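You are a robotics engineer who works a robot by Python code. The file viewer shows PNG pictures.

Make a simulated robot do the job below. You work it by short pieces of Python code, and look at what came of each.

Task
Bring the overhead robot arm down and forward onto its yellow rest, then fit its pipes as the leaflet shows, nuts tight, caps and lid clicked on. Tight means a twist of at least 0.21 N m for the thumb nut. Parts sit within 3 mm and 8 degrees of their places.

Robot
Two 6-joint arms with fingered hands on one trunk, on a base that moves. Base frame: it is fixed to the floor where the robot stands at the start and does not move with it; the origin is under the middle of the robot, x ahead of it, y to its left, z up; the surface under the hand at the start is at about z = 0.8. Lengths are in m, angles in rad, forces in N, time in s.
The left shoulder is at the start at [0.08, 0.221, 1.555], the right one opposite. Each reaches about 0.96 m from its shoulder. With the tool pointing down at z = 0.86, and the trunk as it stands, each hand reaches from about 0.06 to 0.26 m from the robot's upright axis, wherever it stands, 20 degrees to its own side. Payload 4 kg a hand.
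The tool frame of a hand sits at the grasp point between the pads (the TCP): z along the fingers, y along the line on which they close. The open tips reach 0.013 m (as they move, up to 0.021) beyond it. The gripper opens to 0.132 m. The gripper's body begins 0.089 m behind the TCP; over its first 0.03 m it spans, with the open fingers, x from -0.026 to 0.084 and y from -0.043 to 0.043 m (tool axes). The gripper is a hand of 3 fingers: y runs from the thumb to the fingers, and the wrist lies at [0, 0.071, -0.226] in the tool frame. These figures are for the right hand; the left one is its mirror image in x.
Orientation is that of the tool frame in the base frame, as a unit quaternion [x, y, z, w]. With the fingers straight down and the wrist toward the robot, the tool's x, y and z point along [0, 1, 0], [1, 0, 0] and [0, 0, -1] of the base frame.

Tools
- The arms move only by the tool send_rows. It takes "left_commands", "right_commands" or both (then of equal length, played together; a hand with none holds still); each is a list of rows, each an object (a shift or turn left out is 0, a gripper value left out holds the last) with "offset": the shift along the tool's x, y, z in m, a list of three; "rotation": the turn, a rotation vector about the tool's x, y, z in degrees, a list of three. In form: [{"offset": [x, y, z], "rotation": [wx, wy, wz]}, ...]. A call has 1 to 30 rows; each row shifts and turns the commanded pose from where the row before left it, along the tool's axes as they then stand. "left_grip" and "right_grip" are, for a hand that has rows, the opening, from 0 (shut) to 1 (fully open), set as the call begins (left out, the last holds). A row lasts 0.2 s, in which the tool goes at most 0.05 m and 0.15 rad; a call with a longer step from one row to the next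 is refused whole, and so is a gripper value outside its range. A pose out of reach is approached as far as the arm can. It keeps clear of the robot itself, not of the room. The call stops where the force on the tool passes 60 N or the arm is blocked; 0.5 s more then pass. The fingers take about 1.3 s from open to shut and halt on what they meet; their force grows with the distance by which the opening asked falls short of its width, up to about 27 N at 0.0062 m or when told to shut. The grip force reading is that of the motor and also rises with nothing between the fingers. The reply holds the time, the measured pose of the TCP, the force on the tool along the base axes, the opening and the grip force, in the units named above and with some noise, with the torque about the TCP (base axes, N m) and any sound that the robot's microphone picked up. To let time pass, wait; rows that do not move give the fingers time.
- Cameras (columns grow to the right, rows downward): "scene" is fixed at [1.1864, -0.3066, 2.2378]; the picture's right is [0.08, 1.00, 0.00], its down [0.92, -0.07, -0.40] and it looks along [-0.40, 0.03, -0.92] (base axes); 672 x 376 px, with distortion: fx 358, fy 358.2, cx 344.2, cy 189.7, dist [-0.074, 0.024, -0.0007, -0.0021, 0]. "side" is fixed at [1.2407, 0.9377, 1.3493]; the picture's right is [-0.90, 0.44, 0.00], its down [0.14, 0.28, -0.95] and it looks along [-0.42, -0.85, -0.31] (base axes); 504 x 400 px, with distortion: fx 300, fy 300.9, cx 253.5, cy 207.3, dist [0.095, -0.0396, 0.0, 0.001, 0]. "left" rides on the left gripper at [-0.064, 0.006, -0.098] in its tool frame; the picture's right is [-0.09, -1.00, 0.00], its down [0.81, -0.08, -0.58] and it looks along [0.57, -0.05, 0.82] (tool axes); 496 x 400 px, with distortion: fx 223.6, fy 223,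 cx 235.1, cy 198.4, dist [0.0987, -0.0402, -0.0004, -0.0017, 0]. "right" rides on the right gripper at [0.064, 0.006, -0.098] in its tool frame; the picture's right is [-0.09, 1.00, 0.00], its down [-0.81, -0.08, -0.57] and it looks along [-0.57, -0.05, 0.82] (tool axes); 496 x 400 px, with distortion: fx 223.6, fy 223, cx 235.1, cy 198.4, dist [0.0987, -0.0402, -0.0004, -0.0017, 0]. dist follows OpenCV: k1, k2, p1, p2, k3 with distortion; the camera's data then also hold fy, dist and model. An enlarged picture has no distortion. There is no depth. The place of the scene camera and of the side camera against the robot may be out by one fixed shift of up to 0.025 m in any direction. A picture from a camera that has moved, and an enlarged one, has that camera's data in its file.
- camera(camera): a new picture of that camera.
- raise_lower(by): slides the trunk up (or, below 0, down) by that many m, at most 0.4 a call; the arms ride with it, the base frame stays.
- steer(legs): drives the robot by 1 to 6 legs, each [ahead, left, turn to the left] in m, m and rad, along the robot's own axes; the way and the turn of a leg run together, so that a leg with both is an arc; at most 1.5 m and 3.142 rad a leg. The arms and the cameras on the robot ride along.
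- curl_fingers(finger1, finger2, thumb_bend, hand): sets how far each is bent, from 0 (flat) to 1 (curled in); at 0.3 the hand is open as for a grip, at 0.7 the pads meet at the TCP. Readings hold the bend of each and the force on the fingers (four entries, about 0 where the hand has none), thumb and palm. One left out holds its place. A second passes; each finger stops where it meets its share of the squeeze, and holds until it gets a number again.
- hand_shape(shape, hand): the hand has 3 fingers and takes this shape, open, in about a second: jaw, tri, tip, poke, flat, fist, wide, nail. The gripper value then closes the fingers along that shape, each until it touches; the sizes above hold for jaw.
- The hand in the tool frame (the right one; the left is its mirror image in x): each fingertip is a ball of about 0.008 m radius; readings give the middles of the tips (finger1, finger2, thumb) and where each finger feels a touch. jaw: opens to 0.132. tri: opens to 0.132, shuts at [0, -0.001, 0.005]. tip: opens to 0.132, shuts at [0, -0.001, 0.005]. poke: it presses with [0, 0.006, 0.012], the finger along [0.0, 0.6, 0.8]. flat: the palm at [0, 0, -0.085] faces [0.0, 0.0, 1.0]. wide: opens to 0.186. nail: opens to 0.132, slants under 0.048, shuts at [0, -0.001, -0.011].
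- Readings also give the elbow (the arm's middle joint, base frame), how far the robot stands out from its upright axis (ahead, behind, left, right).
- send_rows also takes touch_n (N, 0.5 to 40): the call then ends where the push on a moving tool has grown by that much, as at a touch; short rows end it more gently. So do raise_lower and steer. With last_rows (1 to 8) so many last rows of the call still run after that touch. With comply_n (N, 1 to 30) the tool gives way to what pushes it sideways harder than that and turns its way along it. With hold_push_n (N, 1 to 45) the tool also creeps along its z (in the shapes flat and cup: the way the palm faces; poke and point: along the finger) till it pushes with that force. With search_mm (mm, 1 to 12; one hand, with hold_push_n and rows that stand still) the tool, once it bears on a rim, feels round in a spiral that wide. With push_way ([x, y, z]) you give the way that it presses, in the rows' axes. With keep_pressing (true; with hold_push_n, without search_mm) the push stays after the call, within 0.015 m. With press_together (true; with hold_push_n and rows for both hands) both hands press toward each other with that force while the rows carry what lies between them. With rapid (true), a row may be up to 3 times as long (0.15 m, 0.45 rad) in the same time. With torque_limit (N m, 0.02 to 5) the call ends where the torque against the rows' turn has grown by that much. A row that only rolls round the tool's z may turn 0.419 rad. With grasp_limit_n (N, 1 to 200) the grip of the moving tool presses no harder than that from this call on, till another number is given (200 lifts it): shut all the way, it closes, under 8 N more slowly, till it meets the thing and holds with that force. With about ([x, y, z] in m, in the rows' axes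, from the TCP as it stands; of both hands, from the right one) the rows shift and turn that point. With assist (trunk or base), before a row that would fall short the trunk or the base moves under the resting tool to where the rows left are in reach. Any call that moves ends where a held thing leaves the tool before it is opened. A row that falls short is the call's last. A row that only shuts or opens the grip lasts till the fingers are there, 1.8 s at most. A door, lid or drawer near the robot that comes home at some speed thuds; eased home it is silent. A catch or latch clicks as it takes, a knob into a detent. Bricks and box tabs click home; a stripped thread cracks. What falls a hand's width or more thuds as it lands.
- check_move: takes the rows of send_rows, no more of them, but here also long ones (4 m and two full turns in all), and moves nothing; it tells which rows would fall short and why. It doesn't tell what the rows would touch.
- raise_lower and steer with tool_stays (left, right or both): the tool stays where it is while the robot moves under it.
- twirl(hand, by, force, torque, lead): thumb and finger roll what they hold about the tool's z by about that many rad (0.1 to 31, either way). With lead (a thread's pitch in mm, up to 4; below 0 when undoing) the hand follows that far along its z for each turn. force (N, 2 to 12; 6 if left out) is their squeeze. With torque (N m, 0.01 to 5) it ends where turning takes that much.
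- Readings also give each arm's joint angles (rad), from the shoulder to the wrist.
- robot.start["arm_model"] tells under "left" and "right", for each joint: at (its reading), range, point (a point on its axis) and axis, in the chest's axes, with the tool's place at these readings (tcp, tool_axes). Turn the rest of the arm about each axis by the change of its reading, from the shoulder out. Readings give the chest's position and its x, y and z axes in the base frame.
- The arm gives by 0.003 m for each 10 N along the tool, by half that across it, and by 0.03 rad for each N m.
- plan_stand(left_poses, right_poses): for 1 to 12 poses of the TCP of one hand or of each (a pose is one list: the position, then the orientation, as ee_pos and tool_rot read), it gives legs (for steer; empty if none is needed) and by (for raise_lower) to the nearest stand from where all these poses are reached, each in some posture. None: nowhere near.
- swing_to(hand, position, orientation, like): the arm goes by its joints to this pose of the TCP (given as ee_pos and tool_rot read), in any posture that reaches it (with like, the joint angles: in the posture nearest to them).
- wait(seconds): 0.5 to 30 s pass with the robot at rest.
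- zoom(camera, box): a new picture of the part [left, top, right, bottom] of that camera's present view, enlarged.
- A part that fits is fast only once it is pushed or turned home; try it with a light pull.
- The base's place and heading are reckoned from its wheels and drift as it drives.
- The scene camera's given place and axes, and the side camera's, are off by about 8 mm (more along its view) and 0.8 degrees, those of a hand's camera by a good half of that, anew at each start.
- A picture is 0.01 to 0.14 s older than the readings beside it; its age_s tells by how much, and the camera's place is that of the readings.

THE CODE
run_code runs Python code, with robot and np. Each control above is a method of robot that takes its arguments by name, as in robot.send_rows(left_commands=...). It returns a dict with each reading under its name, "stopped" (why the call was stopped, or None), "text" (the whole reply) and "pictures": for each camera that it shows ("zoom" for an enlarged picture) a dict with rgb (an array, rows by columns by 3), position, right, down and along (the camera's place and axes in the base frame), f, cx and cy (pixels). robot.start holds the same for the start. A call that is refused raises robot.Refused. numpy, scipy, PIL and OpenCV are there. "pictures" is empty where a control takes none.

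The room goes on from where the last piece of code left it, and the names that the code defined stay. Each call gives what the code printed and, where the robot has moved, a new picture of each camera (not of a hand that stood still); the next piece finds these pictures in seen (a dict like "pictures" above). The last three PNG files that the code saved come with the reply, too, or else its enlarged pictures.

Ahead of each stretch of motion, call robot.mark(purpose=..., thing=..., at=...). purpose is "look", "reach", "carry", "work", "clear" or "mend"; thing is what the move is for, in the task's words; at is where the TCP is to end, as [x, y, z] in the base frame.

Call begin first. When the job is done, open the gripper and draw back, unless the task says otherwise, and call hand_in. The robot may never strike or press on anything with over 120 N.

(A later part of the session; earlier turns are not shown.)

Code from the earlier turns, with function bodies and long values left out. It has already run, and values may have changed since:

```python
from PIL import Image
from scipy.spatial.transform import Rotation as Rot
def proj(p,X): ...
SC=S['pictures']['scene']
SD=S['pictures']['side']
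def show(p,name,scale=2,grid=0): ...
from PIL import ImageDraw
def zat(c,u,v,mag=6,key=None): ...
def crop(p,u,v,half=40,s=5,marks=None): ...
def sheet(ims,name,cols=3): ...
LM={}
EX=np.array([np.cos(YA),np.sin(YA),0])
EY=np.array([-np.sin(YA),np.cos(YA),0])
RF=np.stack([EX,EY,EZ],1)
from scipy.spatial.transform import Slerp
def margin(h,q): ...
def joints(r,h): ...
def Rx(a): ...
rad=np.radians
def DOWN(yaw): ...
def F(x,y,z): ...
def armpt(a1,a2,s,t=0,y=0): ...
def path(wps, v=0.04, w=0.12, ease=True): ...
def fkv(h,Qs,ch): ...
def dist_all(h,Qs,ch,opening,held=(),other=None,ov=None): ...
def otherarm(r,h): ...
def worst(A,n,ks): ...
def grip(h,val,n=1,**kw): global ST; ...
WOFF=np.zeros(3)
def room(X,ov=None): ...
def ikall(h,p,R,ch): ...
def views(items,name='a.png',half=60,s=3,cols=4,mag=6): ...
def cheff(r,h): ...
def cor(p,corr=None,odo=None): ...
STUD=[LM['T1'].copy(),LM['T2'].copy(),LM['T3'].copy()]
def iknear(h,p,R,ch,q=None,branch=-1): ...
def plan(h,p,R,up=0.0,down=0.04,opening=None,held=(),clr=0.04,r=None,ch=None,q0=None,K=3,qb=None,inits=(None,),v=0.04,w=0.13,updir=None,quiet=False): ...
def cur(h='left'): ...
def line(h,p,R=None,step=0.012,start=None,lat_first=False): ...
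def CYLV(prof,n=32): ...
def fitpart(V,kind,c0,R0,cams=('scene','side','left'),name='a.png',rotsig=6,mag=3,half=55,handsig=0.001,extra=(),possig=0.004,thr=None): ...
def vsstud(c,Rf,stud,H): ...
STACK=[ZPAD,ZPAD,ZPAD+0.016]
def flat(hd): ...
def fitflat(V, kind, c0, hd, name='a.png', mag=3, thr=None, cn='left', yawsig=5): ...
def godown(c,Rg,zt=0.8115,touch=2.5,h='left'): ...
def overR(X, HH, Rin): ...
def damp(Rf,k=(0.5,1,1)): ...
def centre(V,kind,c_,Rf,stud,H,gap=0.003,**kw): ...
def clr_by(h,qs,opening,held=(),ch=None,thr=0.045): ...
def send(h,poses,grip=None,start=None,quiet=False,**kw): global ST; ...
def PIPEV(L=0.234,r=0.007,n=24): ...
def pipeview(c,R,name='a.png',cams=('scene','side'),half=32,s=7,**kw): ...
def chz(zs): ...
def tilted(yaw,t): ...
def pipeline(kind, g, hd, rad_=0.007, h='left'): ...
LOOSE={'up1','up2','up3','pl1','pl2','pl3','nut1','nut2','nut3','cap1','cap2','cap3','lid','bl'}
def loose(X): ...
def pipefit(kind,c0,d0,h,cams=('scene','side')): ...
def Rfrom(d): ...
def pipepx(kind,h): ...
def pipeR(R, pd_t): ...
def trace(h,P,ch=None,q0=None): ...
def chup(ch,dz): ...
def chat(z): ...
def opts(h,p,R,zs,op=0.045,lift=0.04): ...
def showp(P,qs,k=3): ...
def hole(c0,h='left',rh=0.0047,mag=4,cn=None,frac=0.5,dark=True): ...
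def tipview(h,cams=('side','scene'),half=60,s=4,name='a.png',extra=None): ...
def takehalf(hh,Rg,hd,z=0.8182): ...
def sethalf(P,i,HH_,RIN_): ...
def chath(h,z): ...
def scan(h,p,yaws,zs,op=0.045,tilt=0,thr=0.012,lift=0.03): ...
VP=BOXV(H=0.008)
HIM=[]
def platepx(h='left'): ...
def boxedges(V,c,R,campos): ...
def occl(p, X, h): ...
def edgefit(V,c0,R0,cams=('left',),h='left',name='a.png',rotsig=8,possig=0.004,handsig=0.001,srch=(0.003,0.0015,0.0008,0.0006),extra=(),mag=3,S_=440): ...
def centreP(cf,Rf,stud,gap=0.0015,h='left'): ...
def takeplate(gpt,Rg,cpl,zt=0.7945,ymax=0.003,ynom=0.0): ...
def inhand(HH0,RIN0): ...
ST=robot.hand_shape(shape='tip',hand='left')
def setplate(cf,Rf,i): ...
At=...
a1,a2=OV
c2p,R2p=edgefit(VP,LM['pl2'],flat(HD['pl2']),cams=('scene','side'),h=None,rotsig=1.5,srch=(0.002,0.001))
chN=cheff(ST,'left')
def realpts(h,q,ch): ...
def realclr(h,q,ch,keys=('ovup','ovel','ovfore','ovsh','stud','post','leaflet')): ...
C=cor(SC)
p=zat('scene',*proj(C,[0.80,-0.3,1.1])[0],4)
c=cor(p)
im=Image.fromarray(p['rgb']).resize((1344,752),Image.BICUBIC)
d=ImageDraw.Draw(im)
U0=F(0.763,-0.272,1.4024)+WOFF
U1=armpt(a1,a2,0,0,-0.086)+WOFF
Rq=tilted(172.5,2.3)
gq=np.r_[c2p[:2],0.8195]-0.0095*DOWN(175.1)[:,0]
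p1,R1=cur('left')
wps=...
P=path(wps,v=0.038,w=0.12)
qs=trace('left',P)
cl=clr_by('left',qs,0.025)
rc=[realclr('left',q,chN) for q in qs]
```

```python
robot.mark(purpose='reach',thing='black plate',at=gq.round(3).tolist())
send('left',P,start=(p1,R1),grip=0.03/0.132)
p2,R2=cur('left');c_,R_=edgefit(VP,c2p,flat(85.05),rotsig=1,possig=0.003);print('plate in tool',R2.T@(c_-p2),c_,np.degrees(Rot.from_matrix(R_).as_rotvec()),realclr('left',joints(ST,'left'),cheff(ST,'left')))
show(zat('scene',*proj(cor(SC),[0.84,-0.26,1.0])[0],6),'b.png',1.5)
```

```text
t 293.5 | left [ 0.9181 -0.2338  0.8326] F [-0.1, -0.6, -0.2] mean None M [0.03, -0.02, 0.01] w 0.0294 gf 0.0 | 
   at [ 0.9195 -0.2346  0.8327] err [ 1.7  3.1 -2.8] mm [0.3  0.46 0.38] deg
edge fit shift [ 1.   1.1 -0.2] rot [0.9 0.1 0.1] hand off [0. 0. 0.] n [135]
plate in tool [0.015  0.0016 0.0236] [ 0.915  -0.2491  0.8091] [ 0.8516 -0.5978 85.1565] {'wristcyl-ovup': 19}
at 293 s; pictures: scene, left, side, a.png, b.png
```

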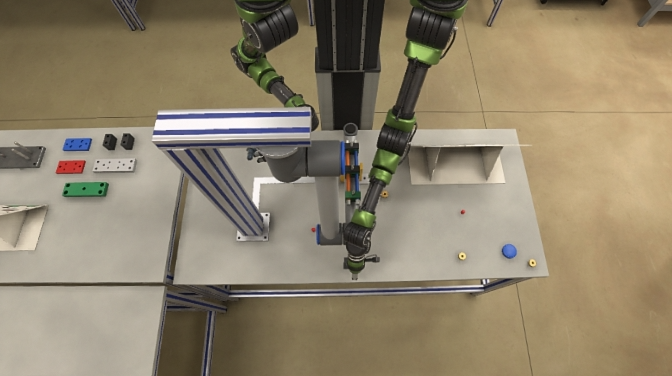

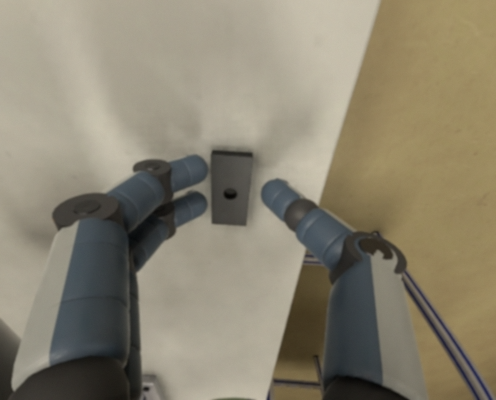

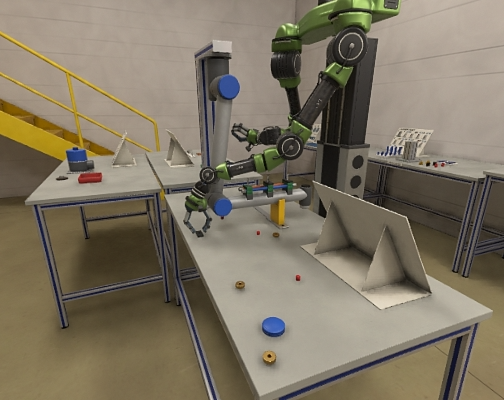

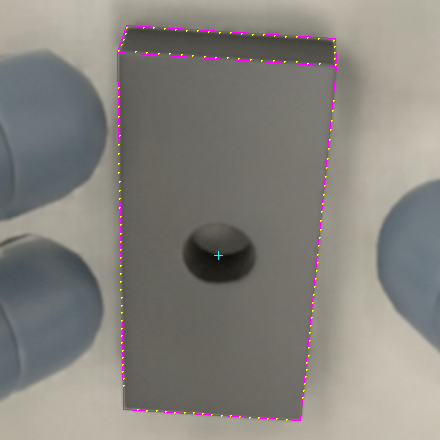

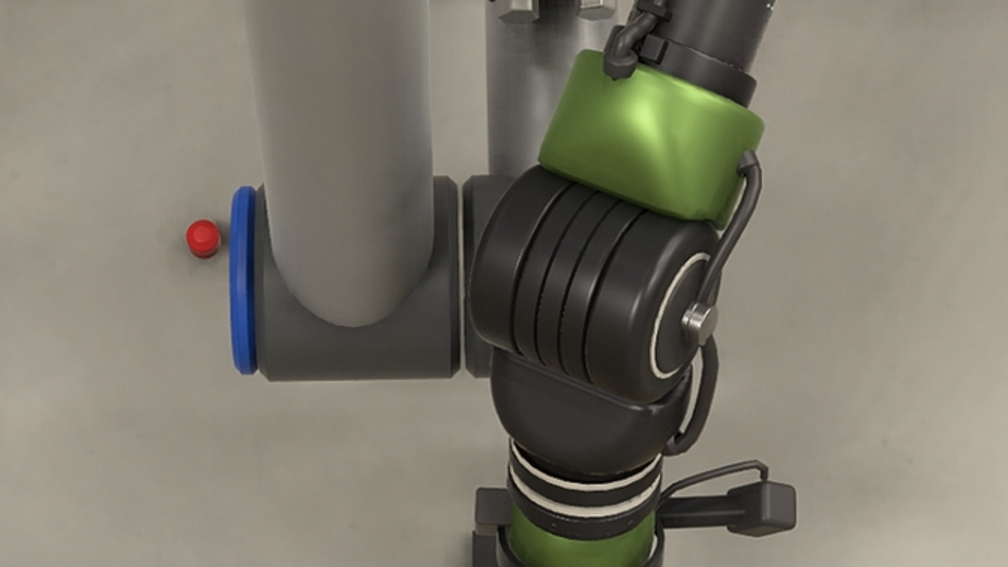

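```python
Rq=tilted(174.0,2.2);tg=c_-Rq@np.array([0.0095,-0.0008,0.0105]);print(tg)
p0,R0=cur('left')
P=[(np.r_[(p0[:2]+tg[:2])/2,p0[2]-0.002],Slerp([0,1],Rot.from_matrix([R0,Rq]))(0.5).as_matrix())]+[(np.r_[tg[:2],z],Rq) for z in np.arange(p0[2]-0.004,0.8145,-0.002)]
send('left',P,start=(p0,R0),grip=0.0185/0.132,touch_n=1.8)
print(ST['left_fingertips'],ST.get('left_touch'),ST['left_finger forces'])
p2,R2=cur('left');c_,R_=edgefit(VP,c_,flat(85.1),rotsig=1,possig=0.003);e=R2.T@(c_-p2);print('plate in tool',e)
```

```text
[ 0.9156 -0.2396  0.8197]
t 296.0 | left [ 0.9137 -0.2409  0.8178] F [0.0, -0.5, 0.7] mean None M [-0.01, 0.02, 0.0] w 0.0196 gf 0.1 | stopped in row 9 (left hand): the force on the tool changed by as much as was asked; the commanded pose now lies on the row's line, as far along as the tool got
   at [ 0.9149 -0.2412  0.8187] err [-0.7 -1.6  4. ] mm [-0.11 -0.22 -0.19] deg
[[-0.0114, 0.0185, 0.0052], [0.0128, 0.0172, 0.0053], [0.0001, -0.0189, 0.004]] [[-0.0115, 0.0126, 0.0108], None, [-0.0001, -0.0127, 0.0102]] [0.3, 0.2, 0.0, 0.0, 0.8, 0.0]
edge fit shift [-0.8 -0.8 -1.1] rot [-0.1 -0.1  0.1] hand off [0. 0. 0.] n [97]
plate in tool [ 0.0087 -0.0005  0.0106]
at 296 s; pictures: scene, left, side, a.png
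```

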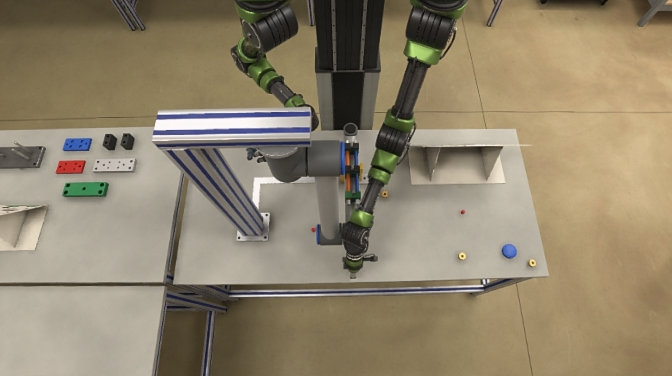

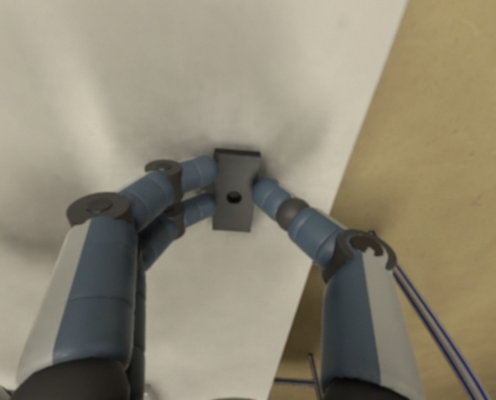

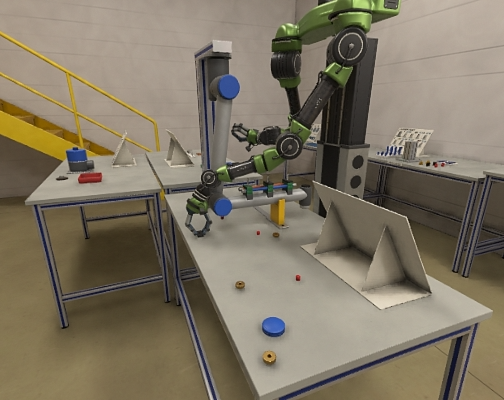

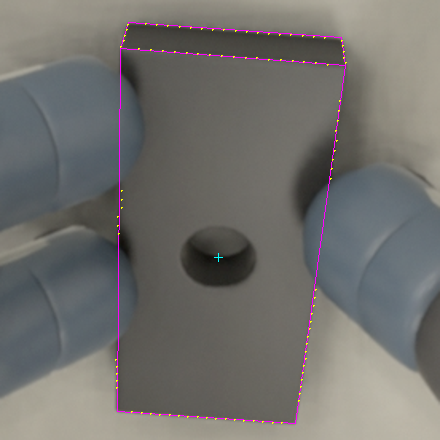

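```python
grip('left',0,n=3,grasp_limit_n=8);print(ST.get('left_touch'))
if ST['left_width']<0.0145:
    robot.mark(purpose='carry',thing='black plate',at=np.r_[STUD[2][:2],1.021].round(3).tolist())
    p1,R1=cur('left');send('left',[(p1+[0.15*z,0.15*z,z],R1) for z in(0.001,0.002,0.004,0.007,0.011,0.015)],start=(p1,R1))
    print(ST['left_finger forces'],ST.get('left_touch'),ST['left_fingertips'])
    if not ST['stopped']:
        LOOSE.discard('pl2');HHP,RINP=inhand(np.array([0.0087,-0.0008,0.012]),Rx(rad(1.2))@np.diag([-1,1,-1.]))
```

```text
t 297.1 | left [ 0.915  -0.2415  0.8208] F [-0.1, 0.3, 3.7] mean [0.0, 0.0, 2.45] M [-0.02, -0.04, 0.04] w 0.015 gf 8.1 ('finger forces', [2.9, 2.8, 0.0, 0.0, 6.0, 0.0]) ('fingertips', [[-0.013, 0.0147, 0.0052], [0.0118, 0.0142, 0.0053], [-0.0004, -0.0135, 0.0024]]) | 
[[-0.0149, 0.0119, 0.0136], [0.0079, 0.0125, 0.0127], [0.0032, -0.0137, 0.0119]]
at 297 s; pictures: scene, left, side
```

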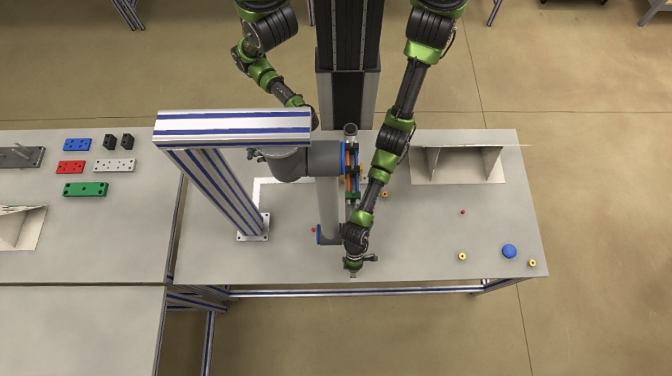

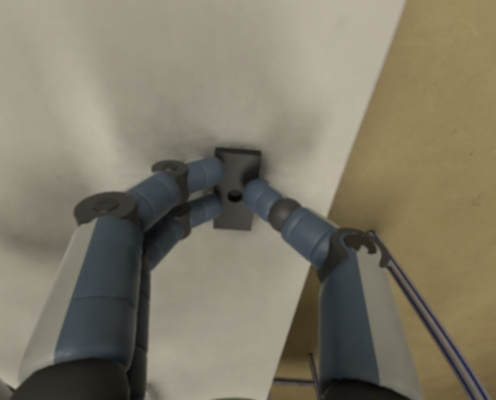

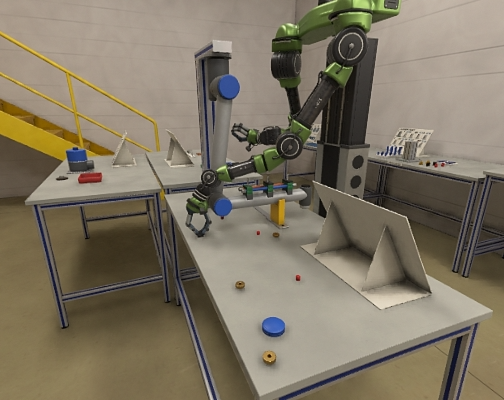

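```python
robot.mark(purpose='carry',thing='black plate',at=np.r_[STUD[2][:2],1.021].round(3).tolist())
p1,R1=cur('left');send('left',[(p1+[0.15*max(z-0.003,0),0.15*max(z-0.003,0),z],R1) for z in(0.0005,0.001,0.002,0.004,0.007,0.011,0.015)],start=(p1,R1))
print(ST['left_finger forces'],ST.get('left_touch'),ST['left_fingertips'])
if not ST['stopped']:
    LOOSE.discard('pl2');HHP,RINP=inhand(np.array([0.0087,-0.0008,0.012]),Rx(rad(1.2))@np.diag([-1,1,-1.]))
    HP=[((0.025,0,0.016),0.014),((-0.007,0,0.016),0.014)]
    pt,Rt=overR(STUD[2]+[0,0,0.008+0.005],HHP,RINP);p1,R1=cur('left')
    wps=[(p1,R1),(np.array([0.943,-0.19,0.872]),tilted(177,3)),(np.array([0.912,-0.135,0.96]),tilted(183,4)),(np.array([0.80,-0.135,1.045]),tilted(184,4)),(np.array([0.705,-0.19,1.078]),tilted(179,2)),(pt+[0,0,0.008],Rt),(pt,Rt)]
    P=path(wps,v=0.033,w=0.12);qs=trace('left',P)
    cl=clr_by('left',qs,0.013,HP);print(len(P),cl,np.array([margin('left',q) for q in qs]).min(0).round(2));showp(P,qs,2)
    print([r for r in [realclr('left',q,chN) for q in qs] if r])
    X=p1+R1@np.array([0,-0.014,0.0125]);pz=zat('side',*proj(cor(SD),X)[0],6);w=proj(cor(pz),X)[0]
    pz['rgb']=(255*(pz['rgb']/255.)**0.6).astype(np.uint8);crop(pz,*w,half=50,s=7).save('b.png')
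```

```text
t 298.9 | left [ 0.9164 -0.2399  0.8313] F [-0.6, 0.6, -0.5] mean None M [-0.02, -0.01, 0.01] w 0.0158 gf 8.0 | 
   at [ 0.9167 -0.2385  0.8324] err [ 0.7  1.  -1.8] mm [-0.06 -0.03  0.  ] deg
[2.1, 2.2, 0.0, 0.0, 4.3, 0.1] [[-0.0152, 0.0109, 0.0126], [0.0098, 0.0118, 0.013], [-0.0001, -0.0143, 0.013]] [[-0.0127, 0.0138, 0.0039], [0.0114, 0.0135, 0.0043], [0.0002, -0.0136, 0.0019]]
edge fit shift [ 0.4 -0.  -0.2] rot [ 0.2 -0.   0.5] hand off [0. 0. 0.] n [83]
in hand [ 0.0087 -0.0012  0.0122] [ 1.2055 -0.1626 -0.471 ]
16 {'table': (0.01, 0, 'held'), 'leaflet': (0.043, 7, 'elbow'), 'ovup': (0.018, 0, 'wrist'), 'ovel': (0.024, 0, 'palm'), 'ovfore': (0.039, 0, 'palm'), 'stud': (0.003, 15, 'held'), 'stack': (0.029, 15, 'held'), 'pipes': (0.037, 15, 'held')} [1.15 1.05 0.27 2.44 0.36 0.23]
   [ 0.926 -0.226  0.841] [-0.39  0.4   0.95 -0.31 -0.75 -2.62] tilt 2 yaw 175
   [ 0.942 -0.181  0.882] [-0.3   0.37  1.13 -0.24 -0.9  -2.73] tilt 3 yaw 178
   [ 0.926 -0.144  0.932] [-0.25  0.28  1.4  -0.21 -1.09 -2.78] tilt 4 yaw -179
   [ 0.892 -0.135  0.984] [-0.25  0.21  1.66 -0.22 -1.28 -2.77] tilt 4 yaw -177
   [ 0.84  -0.135  1.023] [-0.29  0.11  1.9  -0.24 -1.43 -2.76] tilt 4 yaw -176
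   [ 0.783 -0.137  1.053] [-0.36  0.    2.12 -0.27 -1.55 -2.75] tilt 4 yaw -177
   [ 0.73  -0.167  1.073] [-0.51 -0.07  2.26 -0.34 -1.63 -2.68] tilt 3 yaw -179
   [ 0.691 -0.215  1.072] [-0.71 -0.09  2.28 -0.42 -1.64 -2.58] tilt 1 yaw 177
   [ 0.69  -0.218  1.06 ] [-0.72 -0.11  2.25 -0.42 -1.6  -2.56] tilt 1 yaw 176
[{'wristcyl-ovup': 29}]
at 299 s; pictures: scene, left, side, a.png, b.png
```

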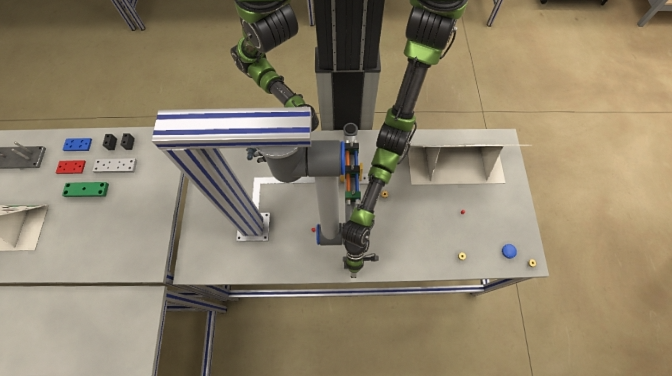

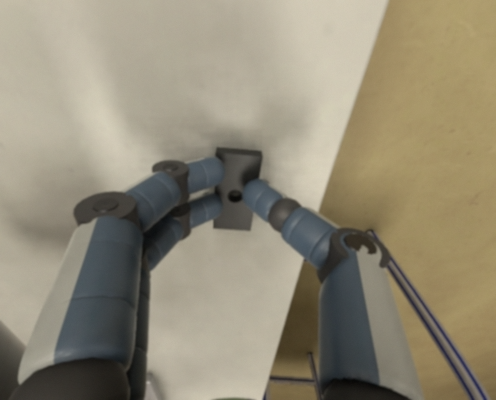

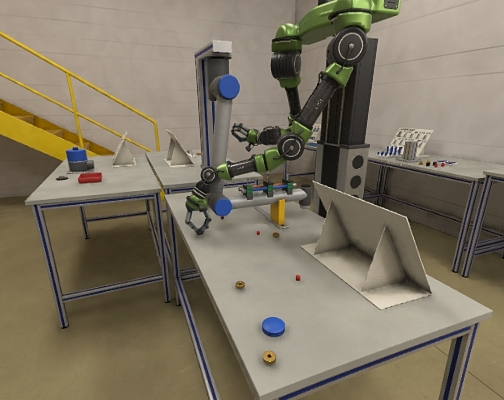

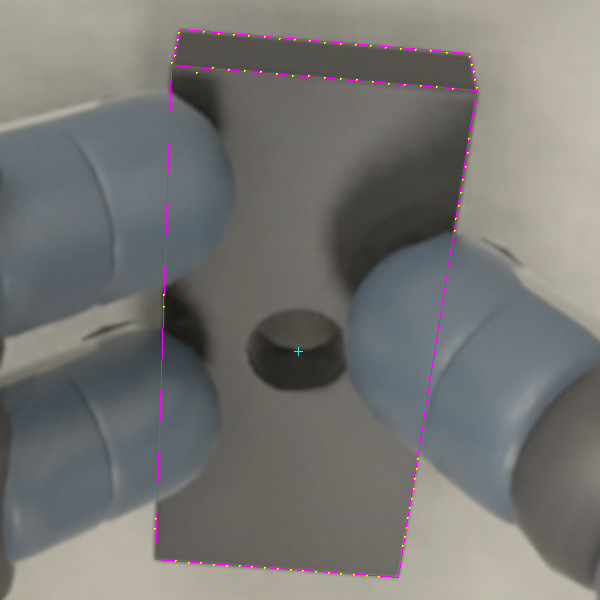

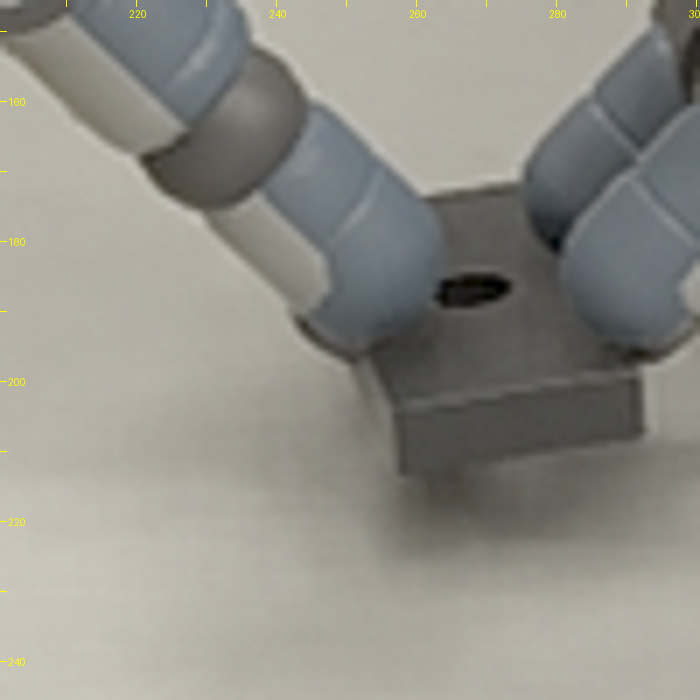

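```python
send('left',P,start=(p1,R1));print(ST['left_finger forces'],ST.get('left_touch'))
if not ST['stopped']:
    p1,R1=cur('left');cf,Rf=edgefit(VP,p1+R1@HHP,R1@RINP,cams=('scene','side','left'),extra=[STUD[2]],rotsig=3,srch=(0.002,0.0012,0.0008),S_=520);b=vsstud(cf,Rf,STUD[2],0.008)
    print('kin vs stud',(RF.T@(p1+R1@HHP-STUD[2])*1000).round(1))
```

```text
t 302.5 | left [ 0.6875 -0.2188  1.0602] F [0.6, -0.6, -0.5] mean None M [0.01, 0.01, -0.01] w 0.0158 gf 8.3 | 
   at [ 0.6899 -0.2196  1.0612] err [ 0.1 -1.4  0.9] mm [ 0.04  0.04 -0.04] deg
[1.8, 2.0, 0.1, 0.0, 4.1, 0.0] [[-0.0132, 0.0119, 0.0129], [0.0111, 0.0127, 0.013], [-0.0014, -0.0137, 0.0141]]
edge fit shift [-0.9  0.7  0.6] rot [ 0.8 -0.6 -0.2] hand off [ 0.9 -0.7 -0.3] n [86, 102, 82]
bottom of hole vs stud tip (F axes) mm [-0.7 -0.6  6.5] tilt/yaw deg [ 0.9 -0.5 -0.2]
kin vs stud [ 0.2 -1.4 13.9]
at 303 s; pictures: scene, left, side, a.png
```

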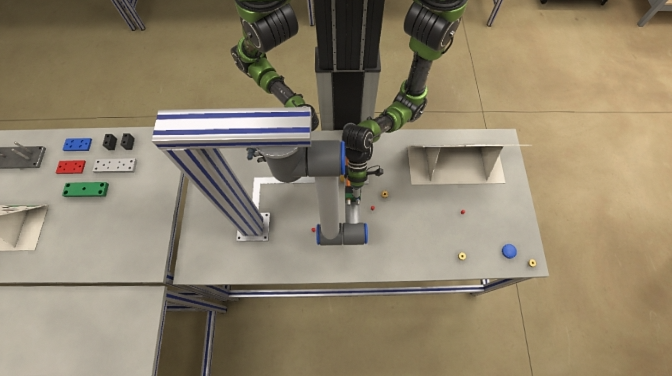

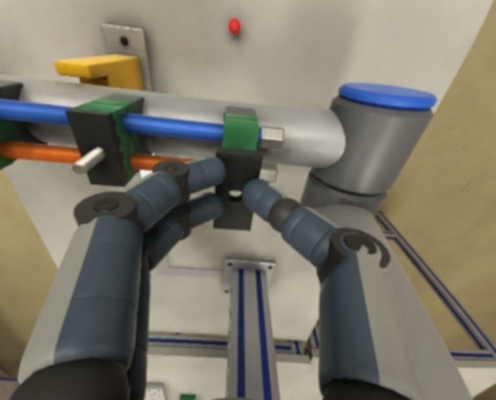

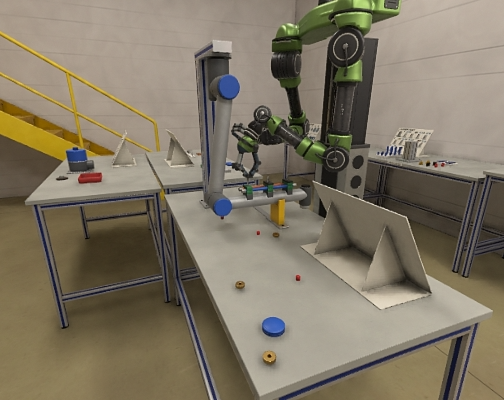

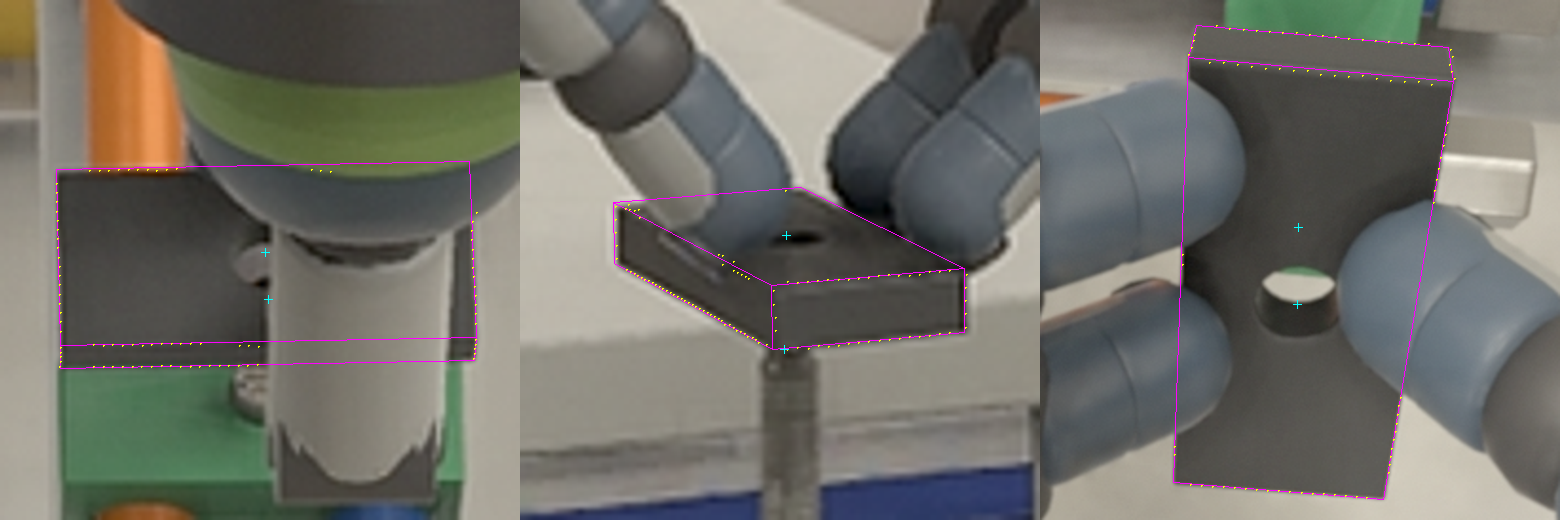

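```python
STUD[2]=STUD[2]-0.0004*EX
cf,Rf,ok=setplate(cf,Rf,2);print(ok)
```

```text
t 303.3 | left [ 0.6887 -0.2185  1.0545] F [1.0, 1.1, 0.4] mean None M [-0.01, -0.03, 0.0] w 0.0158 gf 7.9 | 
   at [ 0.6898 -0.2181  1.0557] err [-0.5  0.6 -0.3] mm [-0.15  0.15  0.28] deg
edge fit shift [ 0.7 -0.8  1.6] rot [ 0.2  0.  -0.1] hand off [ 0.2  0.2 -1.7] n [89, 92, 81]
bottom of hole vs stud tip (F axes) mm [ 0.2 -0.3  2.8] tilt/yaw deg [0.  0.2 0.2]
t 306.1 | left [ 0.6904 -0.2174  1.0198] F [-1.2, 0.5, 1.0] mean None M [0.0, -0.02, 0.0] w 0.0158 gf 8.2 | 
   at [ 0.6906 -0.218   1.0206] err [ 1.  -0.1  2.1] mm [-0.13 -0.05 -0.15] deg
   went down 35.2 mm
plate bottom z 1.002709026984985 [2.6, 2.5, 0.0, 0.0, 4.2, 0.1] [[-0.0126, 0.0115, 0.012], [0.0108, 0.0118, 0.0122], [-0.0011, -0.0143, 0.013]]
True
at 306 s; pictures: scene, left, side, a.png, b.png
```

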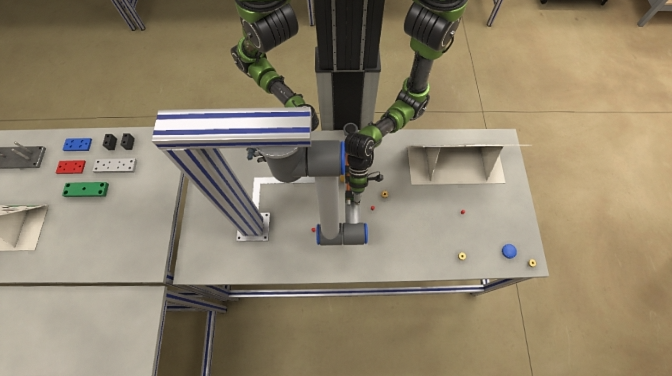

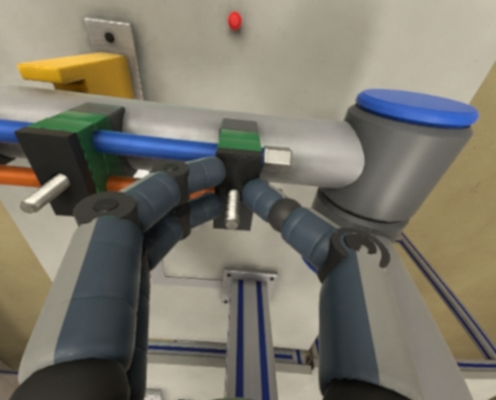

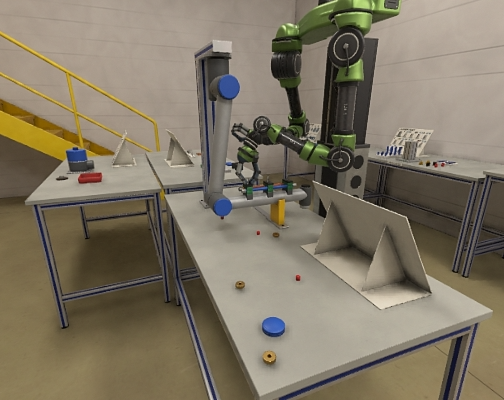

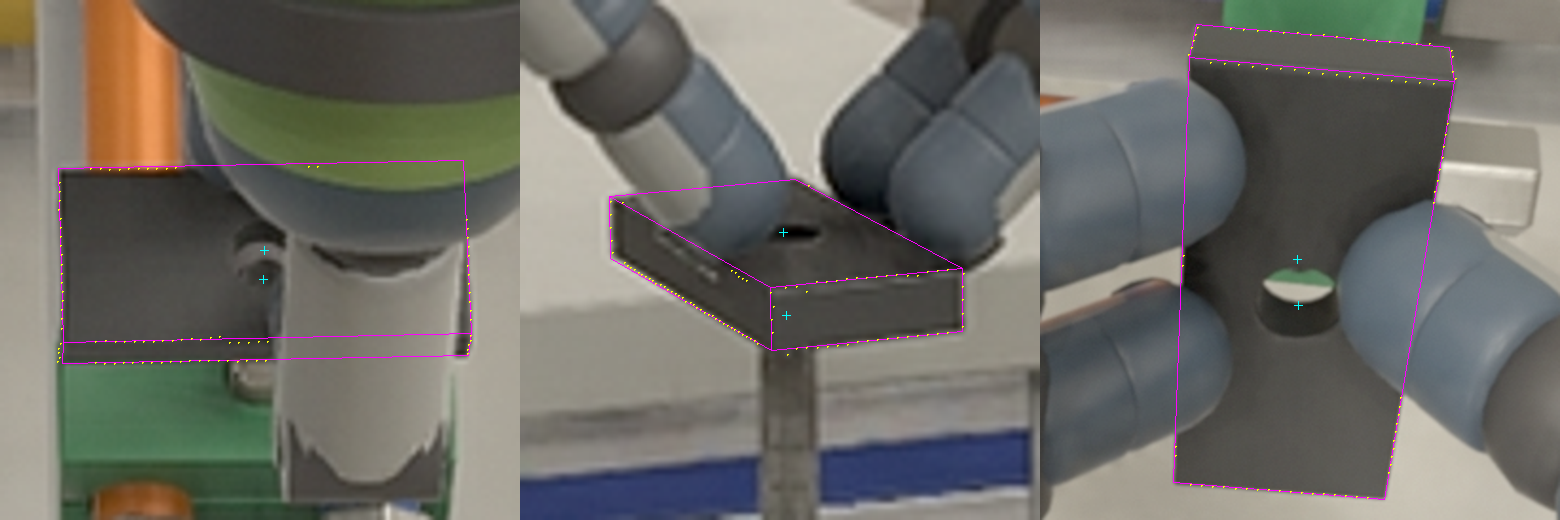

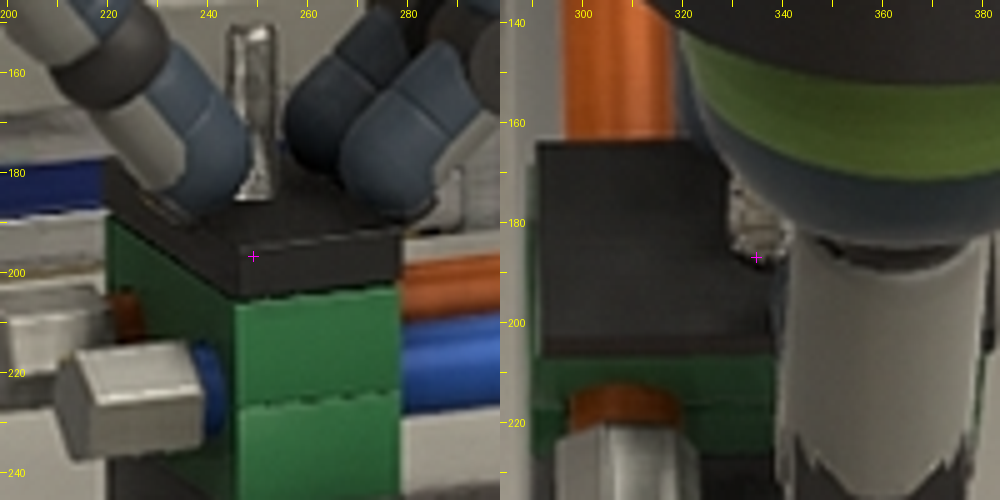

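```python
robot.mark(purpose='clear',thing='black plate',at=(cur('left')[0]+[0,0,0.03]).round(3).tolist())
grip('left',0.042/0.132,n=2)
STACK[2]=1.009
views([('side',LM['nut1']-[0,0,0.007]),('scene',LM['nut1']),('side',LM['nut2']-[0,0,0.007]),('scene',LM['nut2']),('side',LM['nut3']-[0,0,0.007]),('scene',LM['nut3'])],half=45,s=5,cols=3)
chN=cheff(ST,'left');zN=ST['chest position'][2];chR=cheff(ST,'right');print(zN,LM['nut1'])
scan('left',np.r_[LM['nut1'][:2],0.815],(176,190,205,220),(1.51,1.55),op=0.042,tilt=2)
for i in range(3):
    print('stud',i)
    for z in(1.51,1.585):
        ch=chath('left',z);o=[]
        for yw in range(60,331,15):
            c=[q for q in ikall('left',STUD[i]+[0,0,0.01],DOWN(yw),ch) if q[4]<0]
            if c:
                q=c[0];A,n,ks,_,_=dist_all('left',q[None],ch,0.03,(),otherarm(ST,'left'));fi=[k for k,x in enumerate(n) if x=='finger'];A[:,fi]=1
                w=worst(A,n,ks);o.append(f"{yw}:m{margin('left',q).min():.2f},{w[0]*1000:.0f}{w[3] if w[0]<0.02 else ''}")
        print('  ',z,' '.join(o))
```

```text
t 307.3 | left [ 0.6909 -0.2178  1.0198] F [0.3, -0.4, 0.0] mean [-0.25, 0.07, 0.37] M [0.0, -0.03, 0.01] w 0.0421 gf 0.1 ('finger forces', [0.0, 0.1, 0.0, 0.1, 0.0, 0.0]) ('fingertips', [[-0.0119, 0.0288, 0.0051], [0.0119, 0.0284, 0.0042], [-0.0001, -0.0312, 0.0038]]) | 
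1.5121 [ 0.6254 -0.0812  0.8154]
left 176 z1.51 m0.45/5 j7 -2.6 48mm fore-leaflet | z1.55 m0.51/5 j7 -2.5 50mm fore-leaflet
left 190 z1.51 m0.67/1 j7 -2.2 43mm wrist-stack | z1.55 m0.71/1 j7 -2.1 45mm wrist-stack
left 205 z1.51 m0.70/1 j7 -1.9 29mm wrist-stack | z1.55 m0.74/1 j7 -1.8 30mm wrist-stack
left 220 z1.51 m0.74/1 j7 -1.6 15mm wrist-stack | z1.55 m0.78/1 j7 -1.6 16mm wrist-stack
stud 0
   1.51 60:m0.09,59 75:m0.06,58 90:m0.04,57 105:m0.01,59 120:m0.03,61 135:m0.04,64 150:m0.07,67 165:m0.10,71 180:m0.11,66
   1.585 60:m0.28,59 75:m0.26,58 90:m0.24,57 105:m0.04,59 120:m0.11,61 135:m0.24,64 150:m0.26,67 165:m0.29,71 180:m0.29,66 195:m0.12,61
stud 1
   1.51 60:m0.11,87 75:m0.22,86 90:m0.18,89 105:m0.15,96 120:m0.06,96 150:m0.15,89 165:m0.17,71 180:m0.21,54 195:m0.16,37 210:m-0.01,25
   1.585 60:m0.29,84 75:m0.40,87 90:m0.36,94 105:m0.34,96 120:m0.10,96 135:m-0.00,96 150:m0.33,90 165:m0.36,73 180:m0.39,55 195:m0.34,39 210:m0.17,26 225:m0.00,18otherarm
stud 2
   1.51 60:m0.02,16ovup 75:m0.17,30 90:m0.32,47 105:m0.36,50 120:m0.25,48 150:m0.03,48 165:m0.30,50 180:m0.36,53 195:m0.30,56 210:m0.15,55 225:m-0.01,44
   1.585 60:m0.18,16ovup 75:m0.35,30 90:m0.51,46 105:m0.53,50 120:m0.32,48 135:m-0.00,48 150:m0.06,48 165:m0.38,50 180:m0.53,53 195:m0.48,56 210:m0.32,55 225:m0.16,41 240:m-0.00,23
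at 307 s; pictures: scene, left, side, a.png
```

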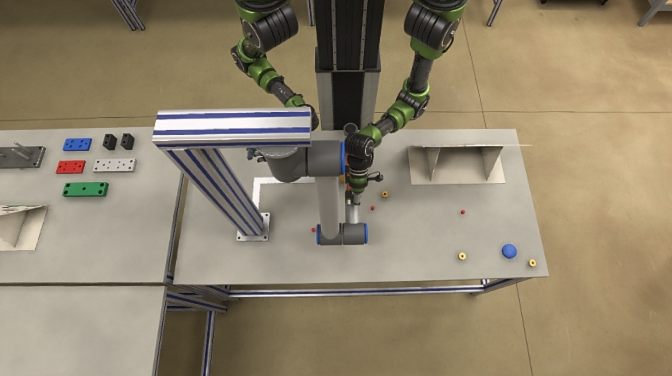

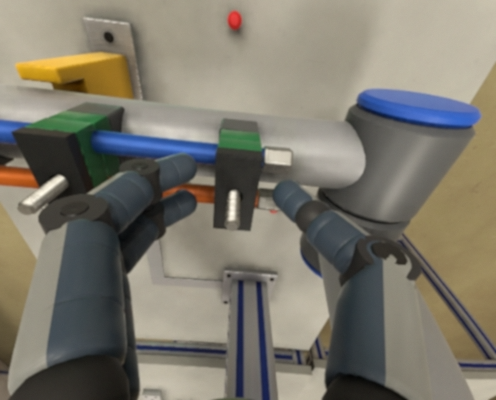

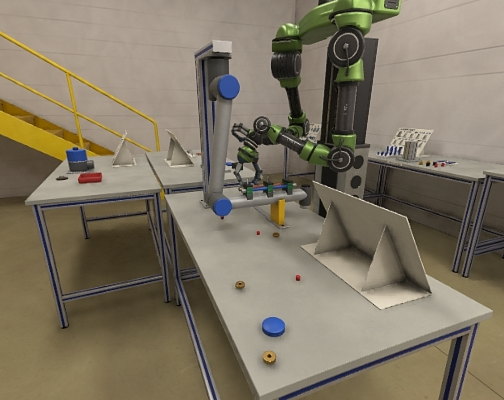

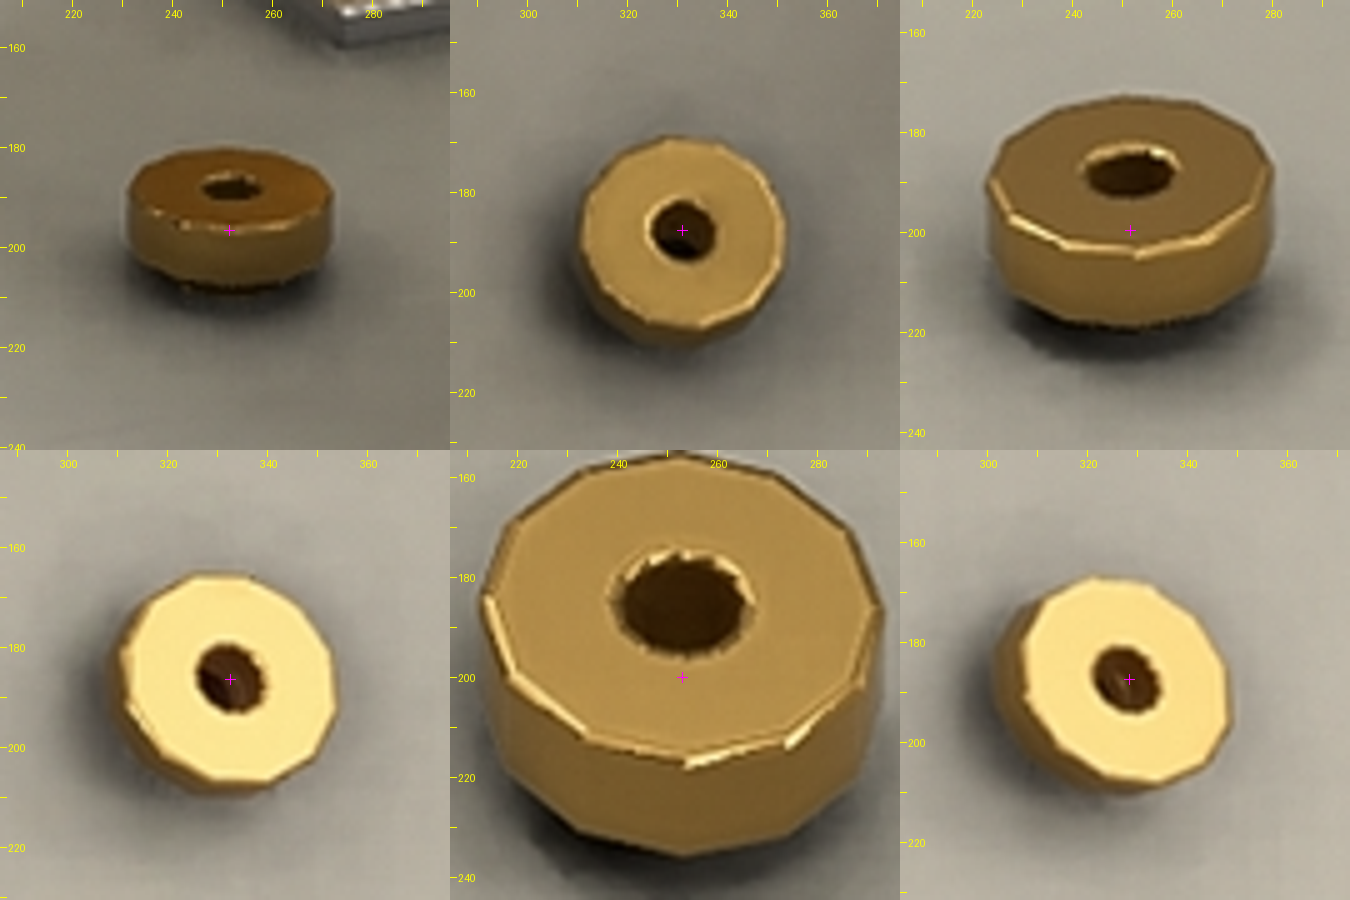

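```python
def topdisc(c0,r,h='left',cn=None,mag=3,kind='brass',rh=0.0044): return hole(c0,h=h,cn=cn,rh=rh,mag=mag)
gn=np.r_[LM['nut1'][:2],0.8155];Rn=tilted(180,2.0)
P,qs=plan('left',gn+[0,0,0.02],Rn,up=0.025,down=0.02,opening=0.042,clr=0.035,qb=np.array([-0.5,-0.4,1.8,-0.3,-1.1,-2.5]),v=0.036,w=0.12,K=3)
cl=clr_by('left',qs,0.042);print(cl);showp(P,qs,1)
if all(v[0]>0.025 or v[1]<2 or k in('table','loose') for k,v in cl.items()):
    robot.mark(purpose='reach',thing='thumb nut',at=gn.round(3).tolist())
    send('left',P)
    HIM.clear();hh=hole(LM['nut1'],rh=0.0043);print(hh-LM['nut1']);sheet(HIM,'a.png')
```

```text
rows 11 len 0.275 free (0.019, 0, 'finger', 'stud') all (0.012, 10, 'finger', 'loose') margin [1.16 0.63 0.23 2.46 0.46 0.41] |j6|min 0.82 qend [-0.43 -0.52  1.89 -0.4  -0.82 -2.46] zmax 1.056
{'table': (0.021, 10, 'finger'), 'stud': (0.017, 0, 'finger'), 'stack': (0.02, 0, 'finger'), 'loose': (0.012, 10, 'finger'), 'pipes': (0.031, 0, 'finger')}
   [ 0.691 -0.218  1.038] [-0.7  -0.14  2.21 -0.4  -1.52 -2.52] tilt 2 yaw 177
   [ 0.687 -0.197  1.055] [-0.67 -0.17  2.29 -0.39 -1.54 -2.57] tilt 1 yaw 177
   [ 0.68  -0.168  1.048] [-0.62 -0.25  2.34 -0.39 -1.49 -2.59] tilt 1 yaw 178
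   [ 0.674 -0.153  1.02 ] [-0.59 -0.32  2.3  -0.38 -1.39 -2.57] tilt 1 yaw 178
   [ 0.667 -0.141  0.991] [-0.57 -0.37  2.26 -0.37 -1.31 -2.55] tilt 1 yaw 178
   [ 0.658 -0.129  0.963] [-0.54 -0.42  2.21 -0.37 -1.22 -2.54] tilt 1 yaw 179
   [ 0.65  -0.116  0.934] [-0.52 -0.46  2.15 -0.37 -1.12 -2.52] tilt 1 yaw 179
   [ 0.642 -0.103  0.906] [-0.48 -0.49  2.09 -0.37 -1.03 -2.51] tilt 2 yaw 179
   [ 0.634 -0.091  0.877] [-0.45 -0.51  2.02 -0.38 -0.94 -2.5 ] tilt 2 yaw 180
   [ 0.625 -0.081  0.848] [-0.43 -0.53  1.94 -0.39 -0.85 -2.48] tilt 2 yaw 180
   [ 0.625 -0.081  0.836] [-0.43 -0.52  1.89 -0.4  -0.82 -2.46] tilt 2 yaw 180
   [ 0.625 -0.081  0.836] [-0.43 -0.52  1.89 -0.4  -0.82 -2.46] tilt 2 yaw 180
t 310.0 | left [ 0.6266 -0.0783  0.8341] F [-0.6, 0.5, 0.0] mean None M [0.0, 0.01, -0.01] w 0.0415 gf 0.1 | 
   at [ 0.6262 -0.0789  0.8357] err [0.8 2.3 0.2] mm [-0.17 -0.02 -0.34] deg
[-0.0006  0.0011  0.    ]
at 310 s; pictures: scene, left, side, a.png
```

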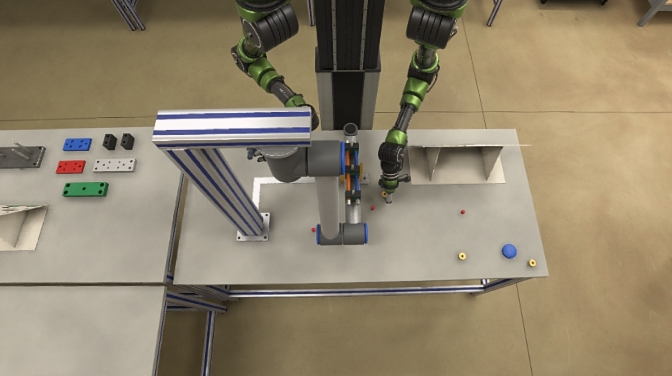

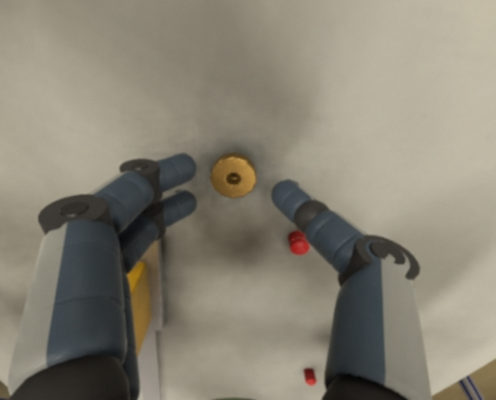

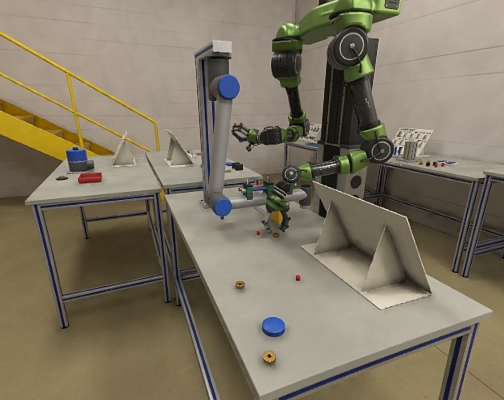

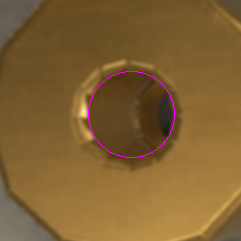

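```python
VN=CYLV([(0.0135,0),(0.014,0.0007),(0.014,0.0095),(0.010,0.014)],n=24)
def takenut(hh,Rg,key):
    p0,R0=cur('left');P=line('left',np.r_[hh[:2],0.821],Rg,step=0.006,start=(p0,R0),lat_first=True)+[(np.r_[hh[:2],z],Rg) for z in(0.819,0.817,0.815,0.813,0.811)]
    send('left',P,start=(p0,R0),touch_n=2.0)
    p1,R1=cur('left');HIM.clear();h2=hole(hh,rh=0.0047);e=R1.T@(h2-p1);print('hole in tool',e)
    if p1[2]>0.8185 or np.linalg.norm(e[:2])>0.0035:print('not closing');return None
    grip('left',0,n=2,grasp_limit_n=10);print(ST.get('left_touch'))
    p1,R1=cur('left');h2=hole(h2,rh=0.0047);print('hole in tool',R1.T@(h2-p1));sheet(HIM,'b.png')
    ca,Ra=fitpart(VN,'brass',h2,np.eye(3),rotsig=2);print('in tool',R1.T@(ca-p1),R1.T@Ra[:,2]);LOOSE.discard(key)
    return R1.T@(h2-p1)
HHN=takenut(hh-[0,0.0004,0],Rn,'nut1')
```

```text
t 312.0 | left [ 0.6255 -0.082   0.8157] F [-0.7, 0.5, 0.7] mean None M [-0.02, -0.02, -0.01] w 0.042 gf 0.0 | stopped in row 8 (left hand): the force on the tool changed by as much as was asked; the commanded pose now lies on the row's line, as far along as the tool got
   at [ 0.6255 -0.0824  0.816 ] err [ 0.7 -1.8  5. ] mm [ 0.31 -0.2   0.29] deg
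hole in tool [-0.0021 -0.0001  0.0006]
t 313.6 | left [ 0.6245 -0.0821  0.8155] F [0.5, 0.6, -0.5] mean [-0.11, 0.06, 0.52] M [0.01, 0.02, 0.01] w 0.0213 gf 6.8 ('finger forces', [4.0, 2.8, 0.0, 0.0, 6.5, 0.1]) ('fingertips', [[-0.012, 0.0185, 0.005], [0.0122, 0.0184, 0.0042], [-0.0001, -0.0202, 0.0043]]) | 
[[-0.0101, 0.0139, 0.005], [0.0086, 0.012, 0.0061], [-0.0014, -0.0131, 0.0043]]
hole in tool [-0.0033  0.0016 -0.0006]
fit shift [-0.9 -2.4  0.6] rot [-0.5 -0.8 -0.1] hand off [ 0.7  1.6 -0.1] npts [108, 142, 650]
in tool [-0.0009  0.0025 -0.0012] [-0.0119  0.0464 -0.9989]
at 314 s; pictures: scene, left, side, b.png, a.png
```

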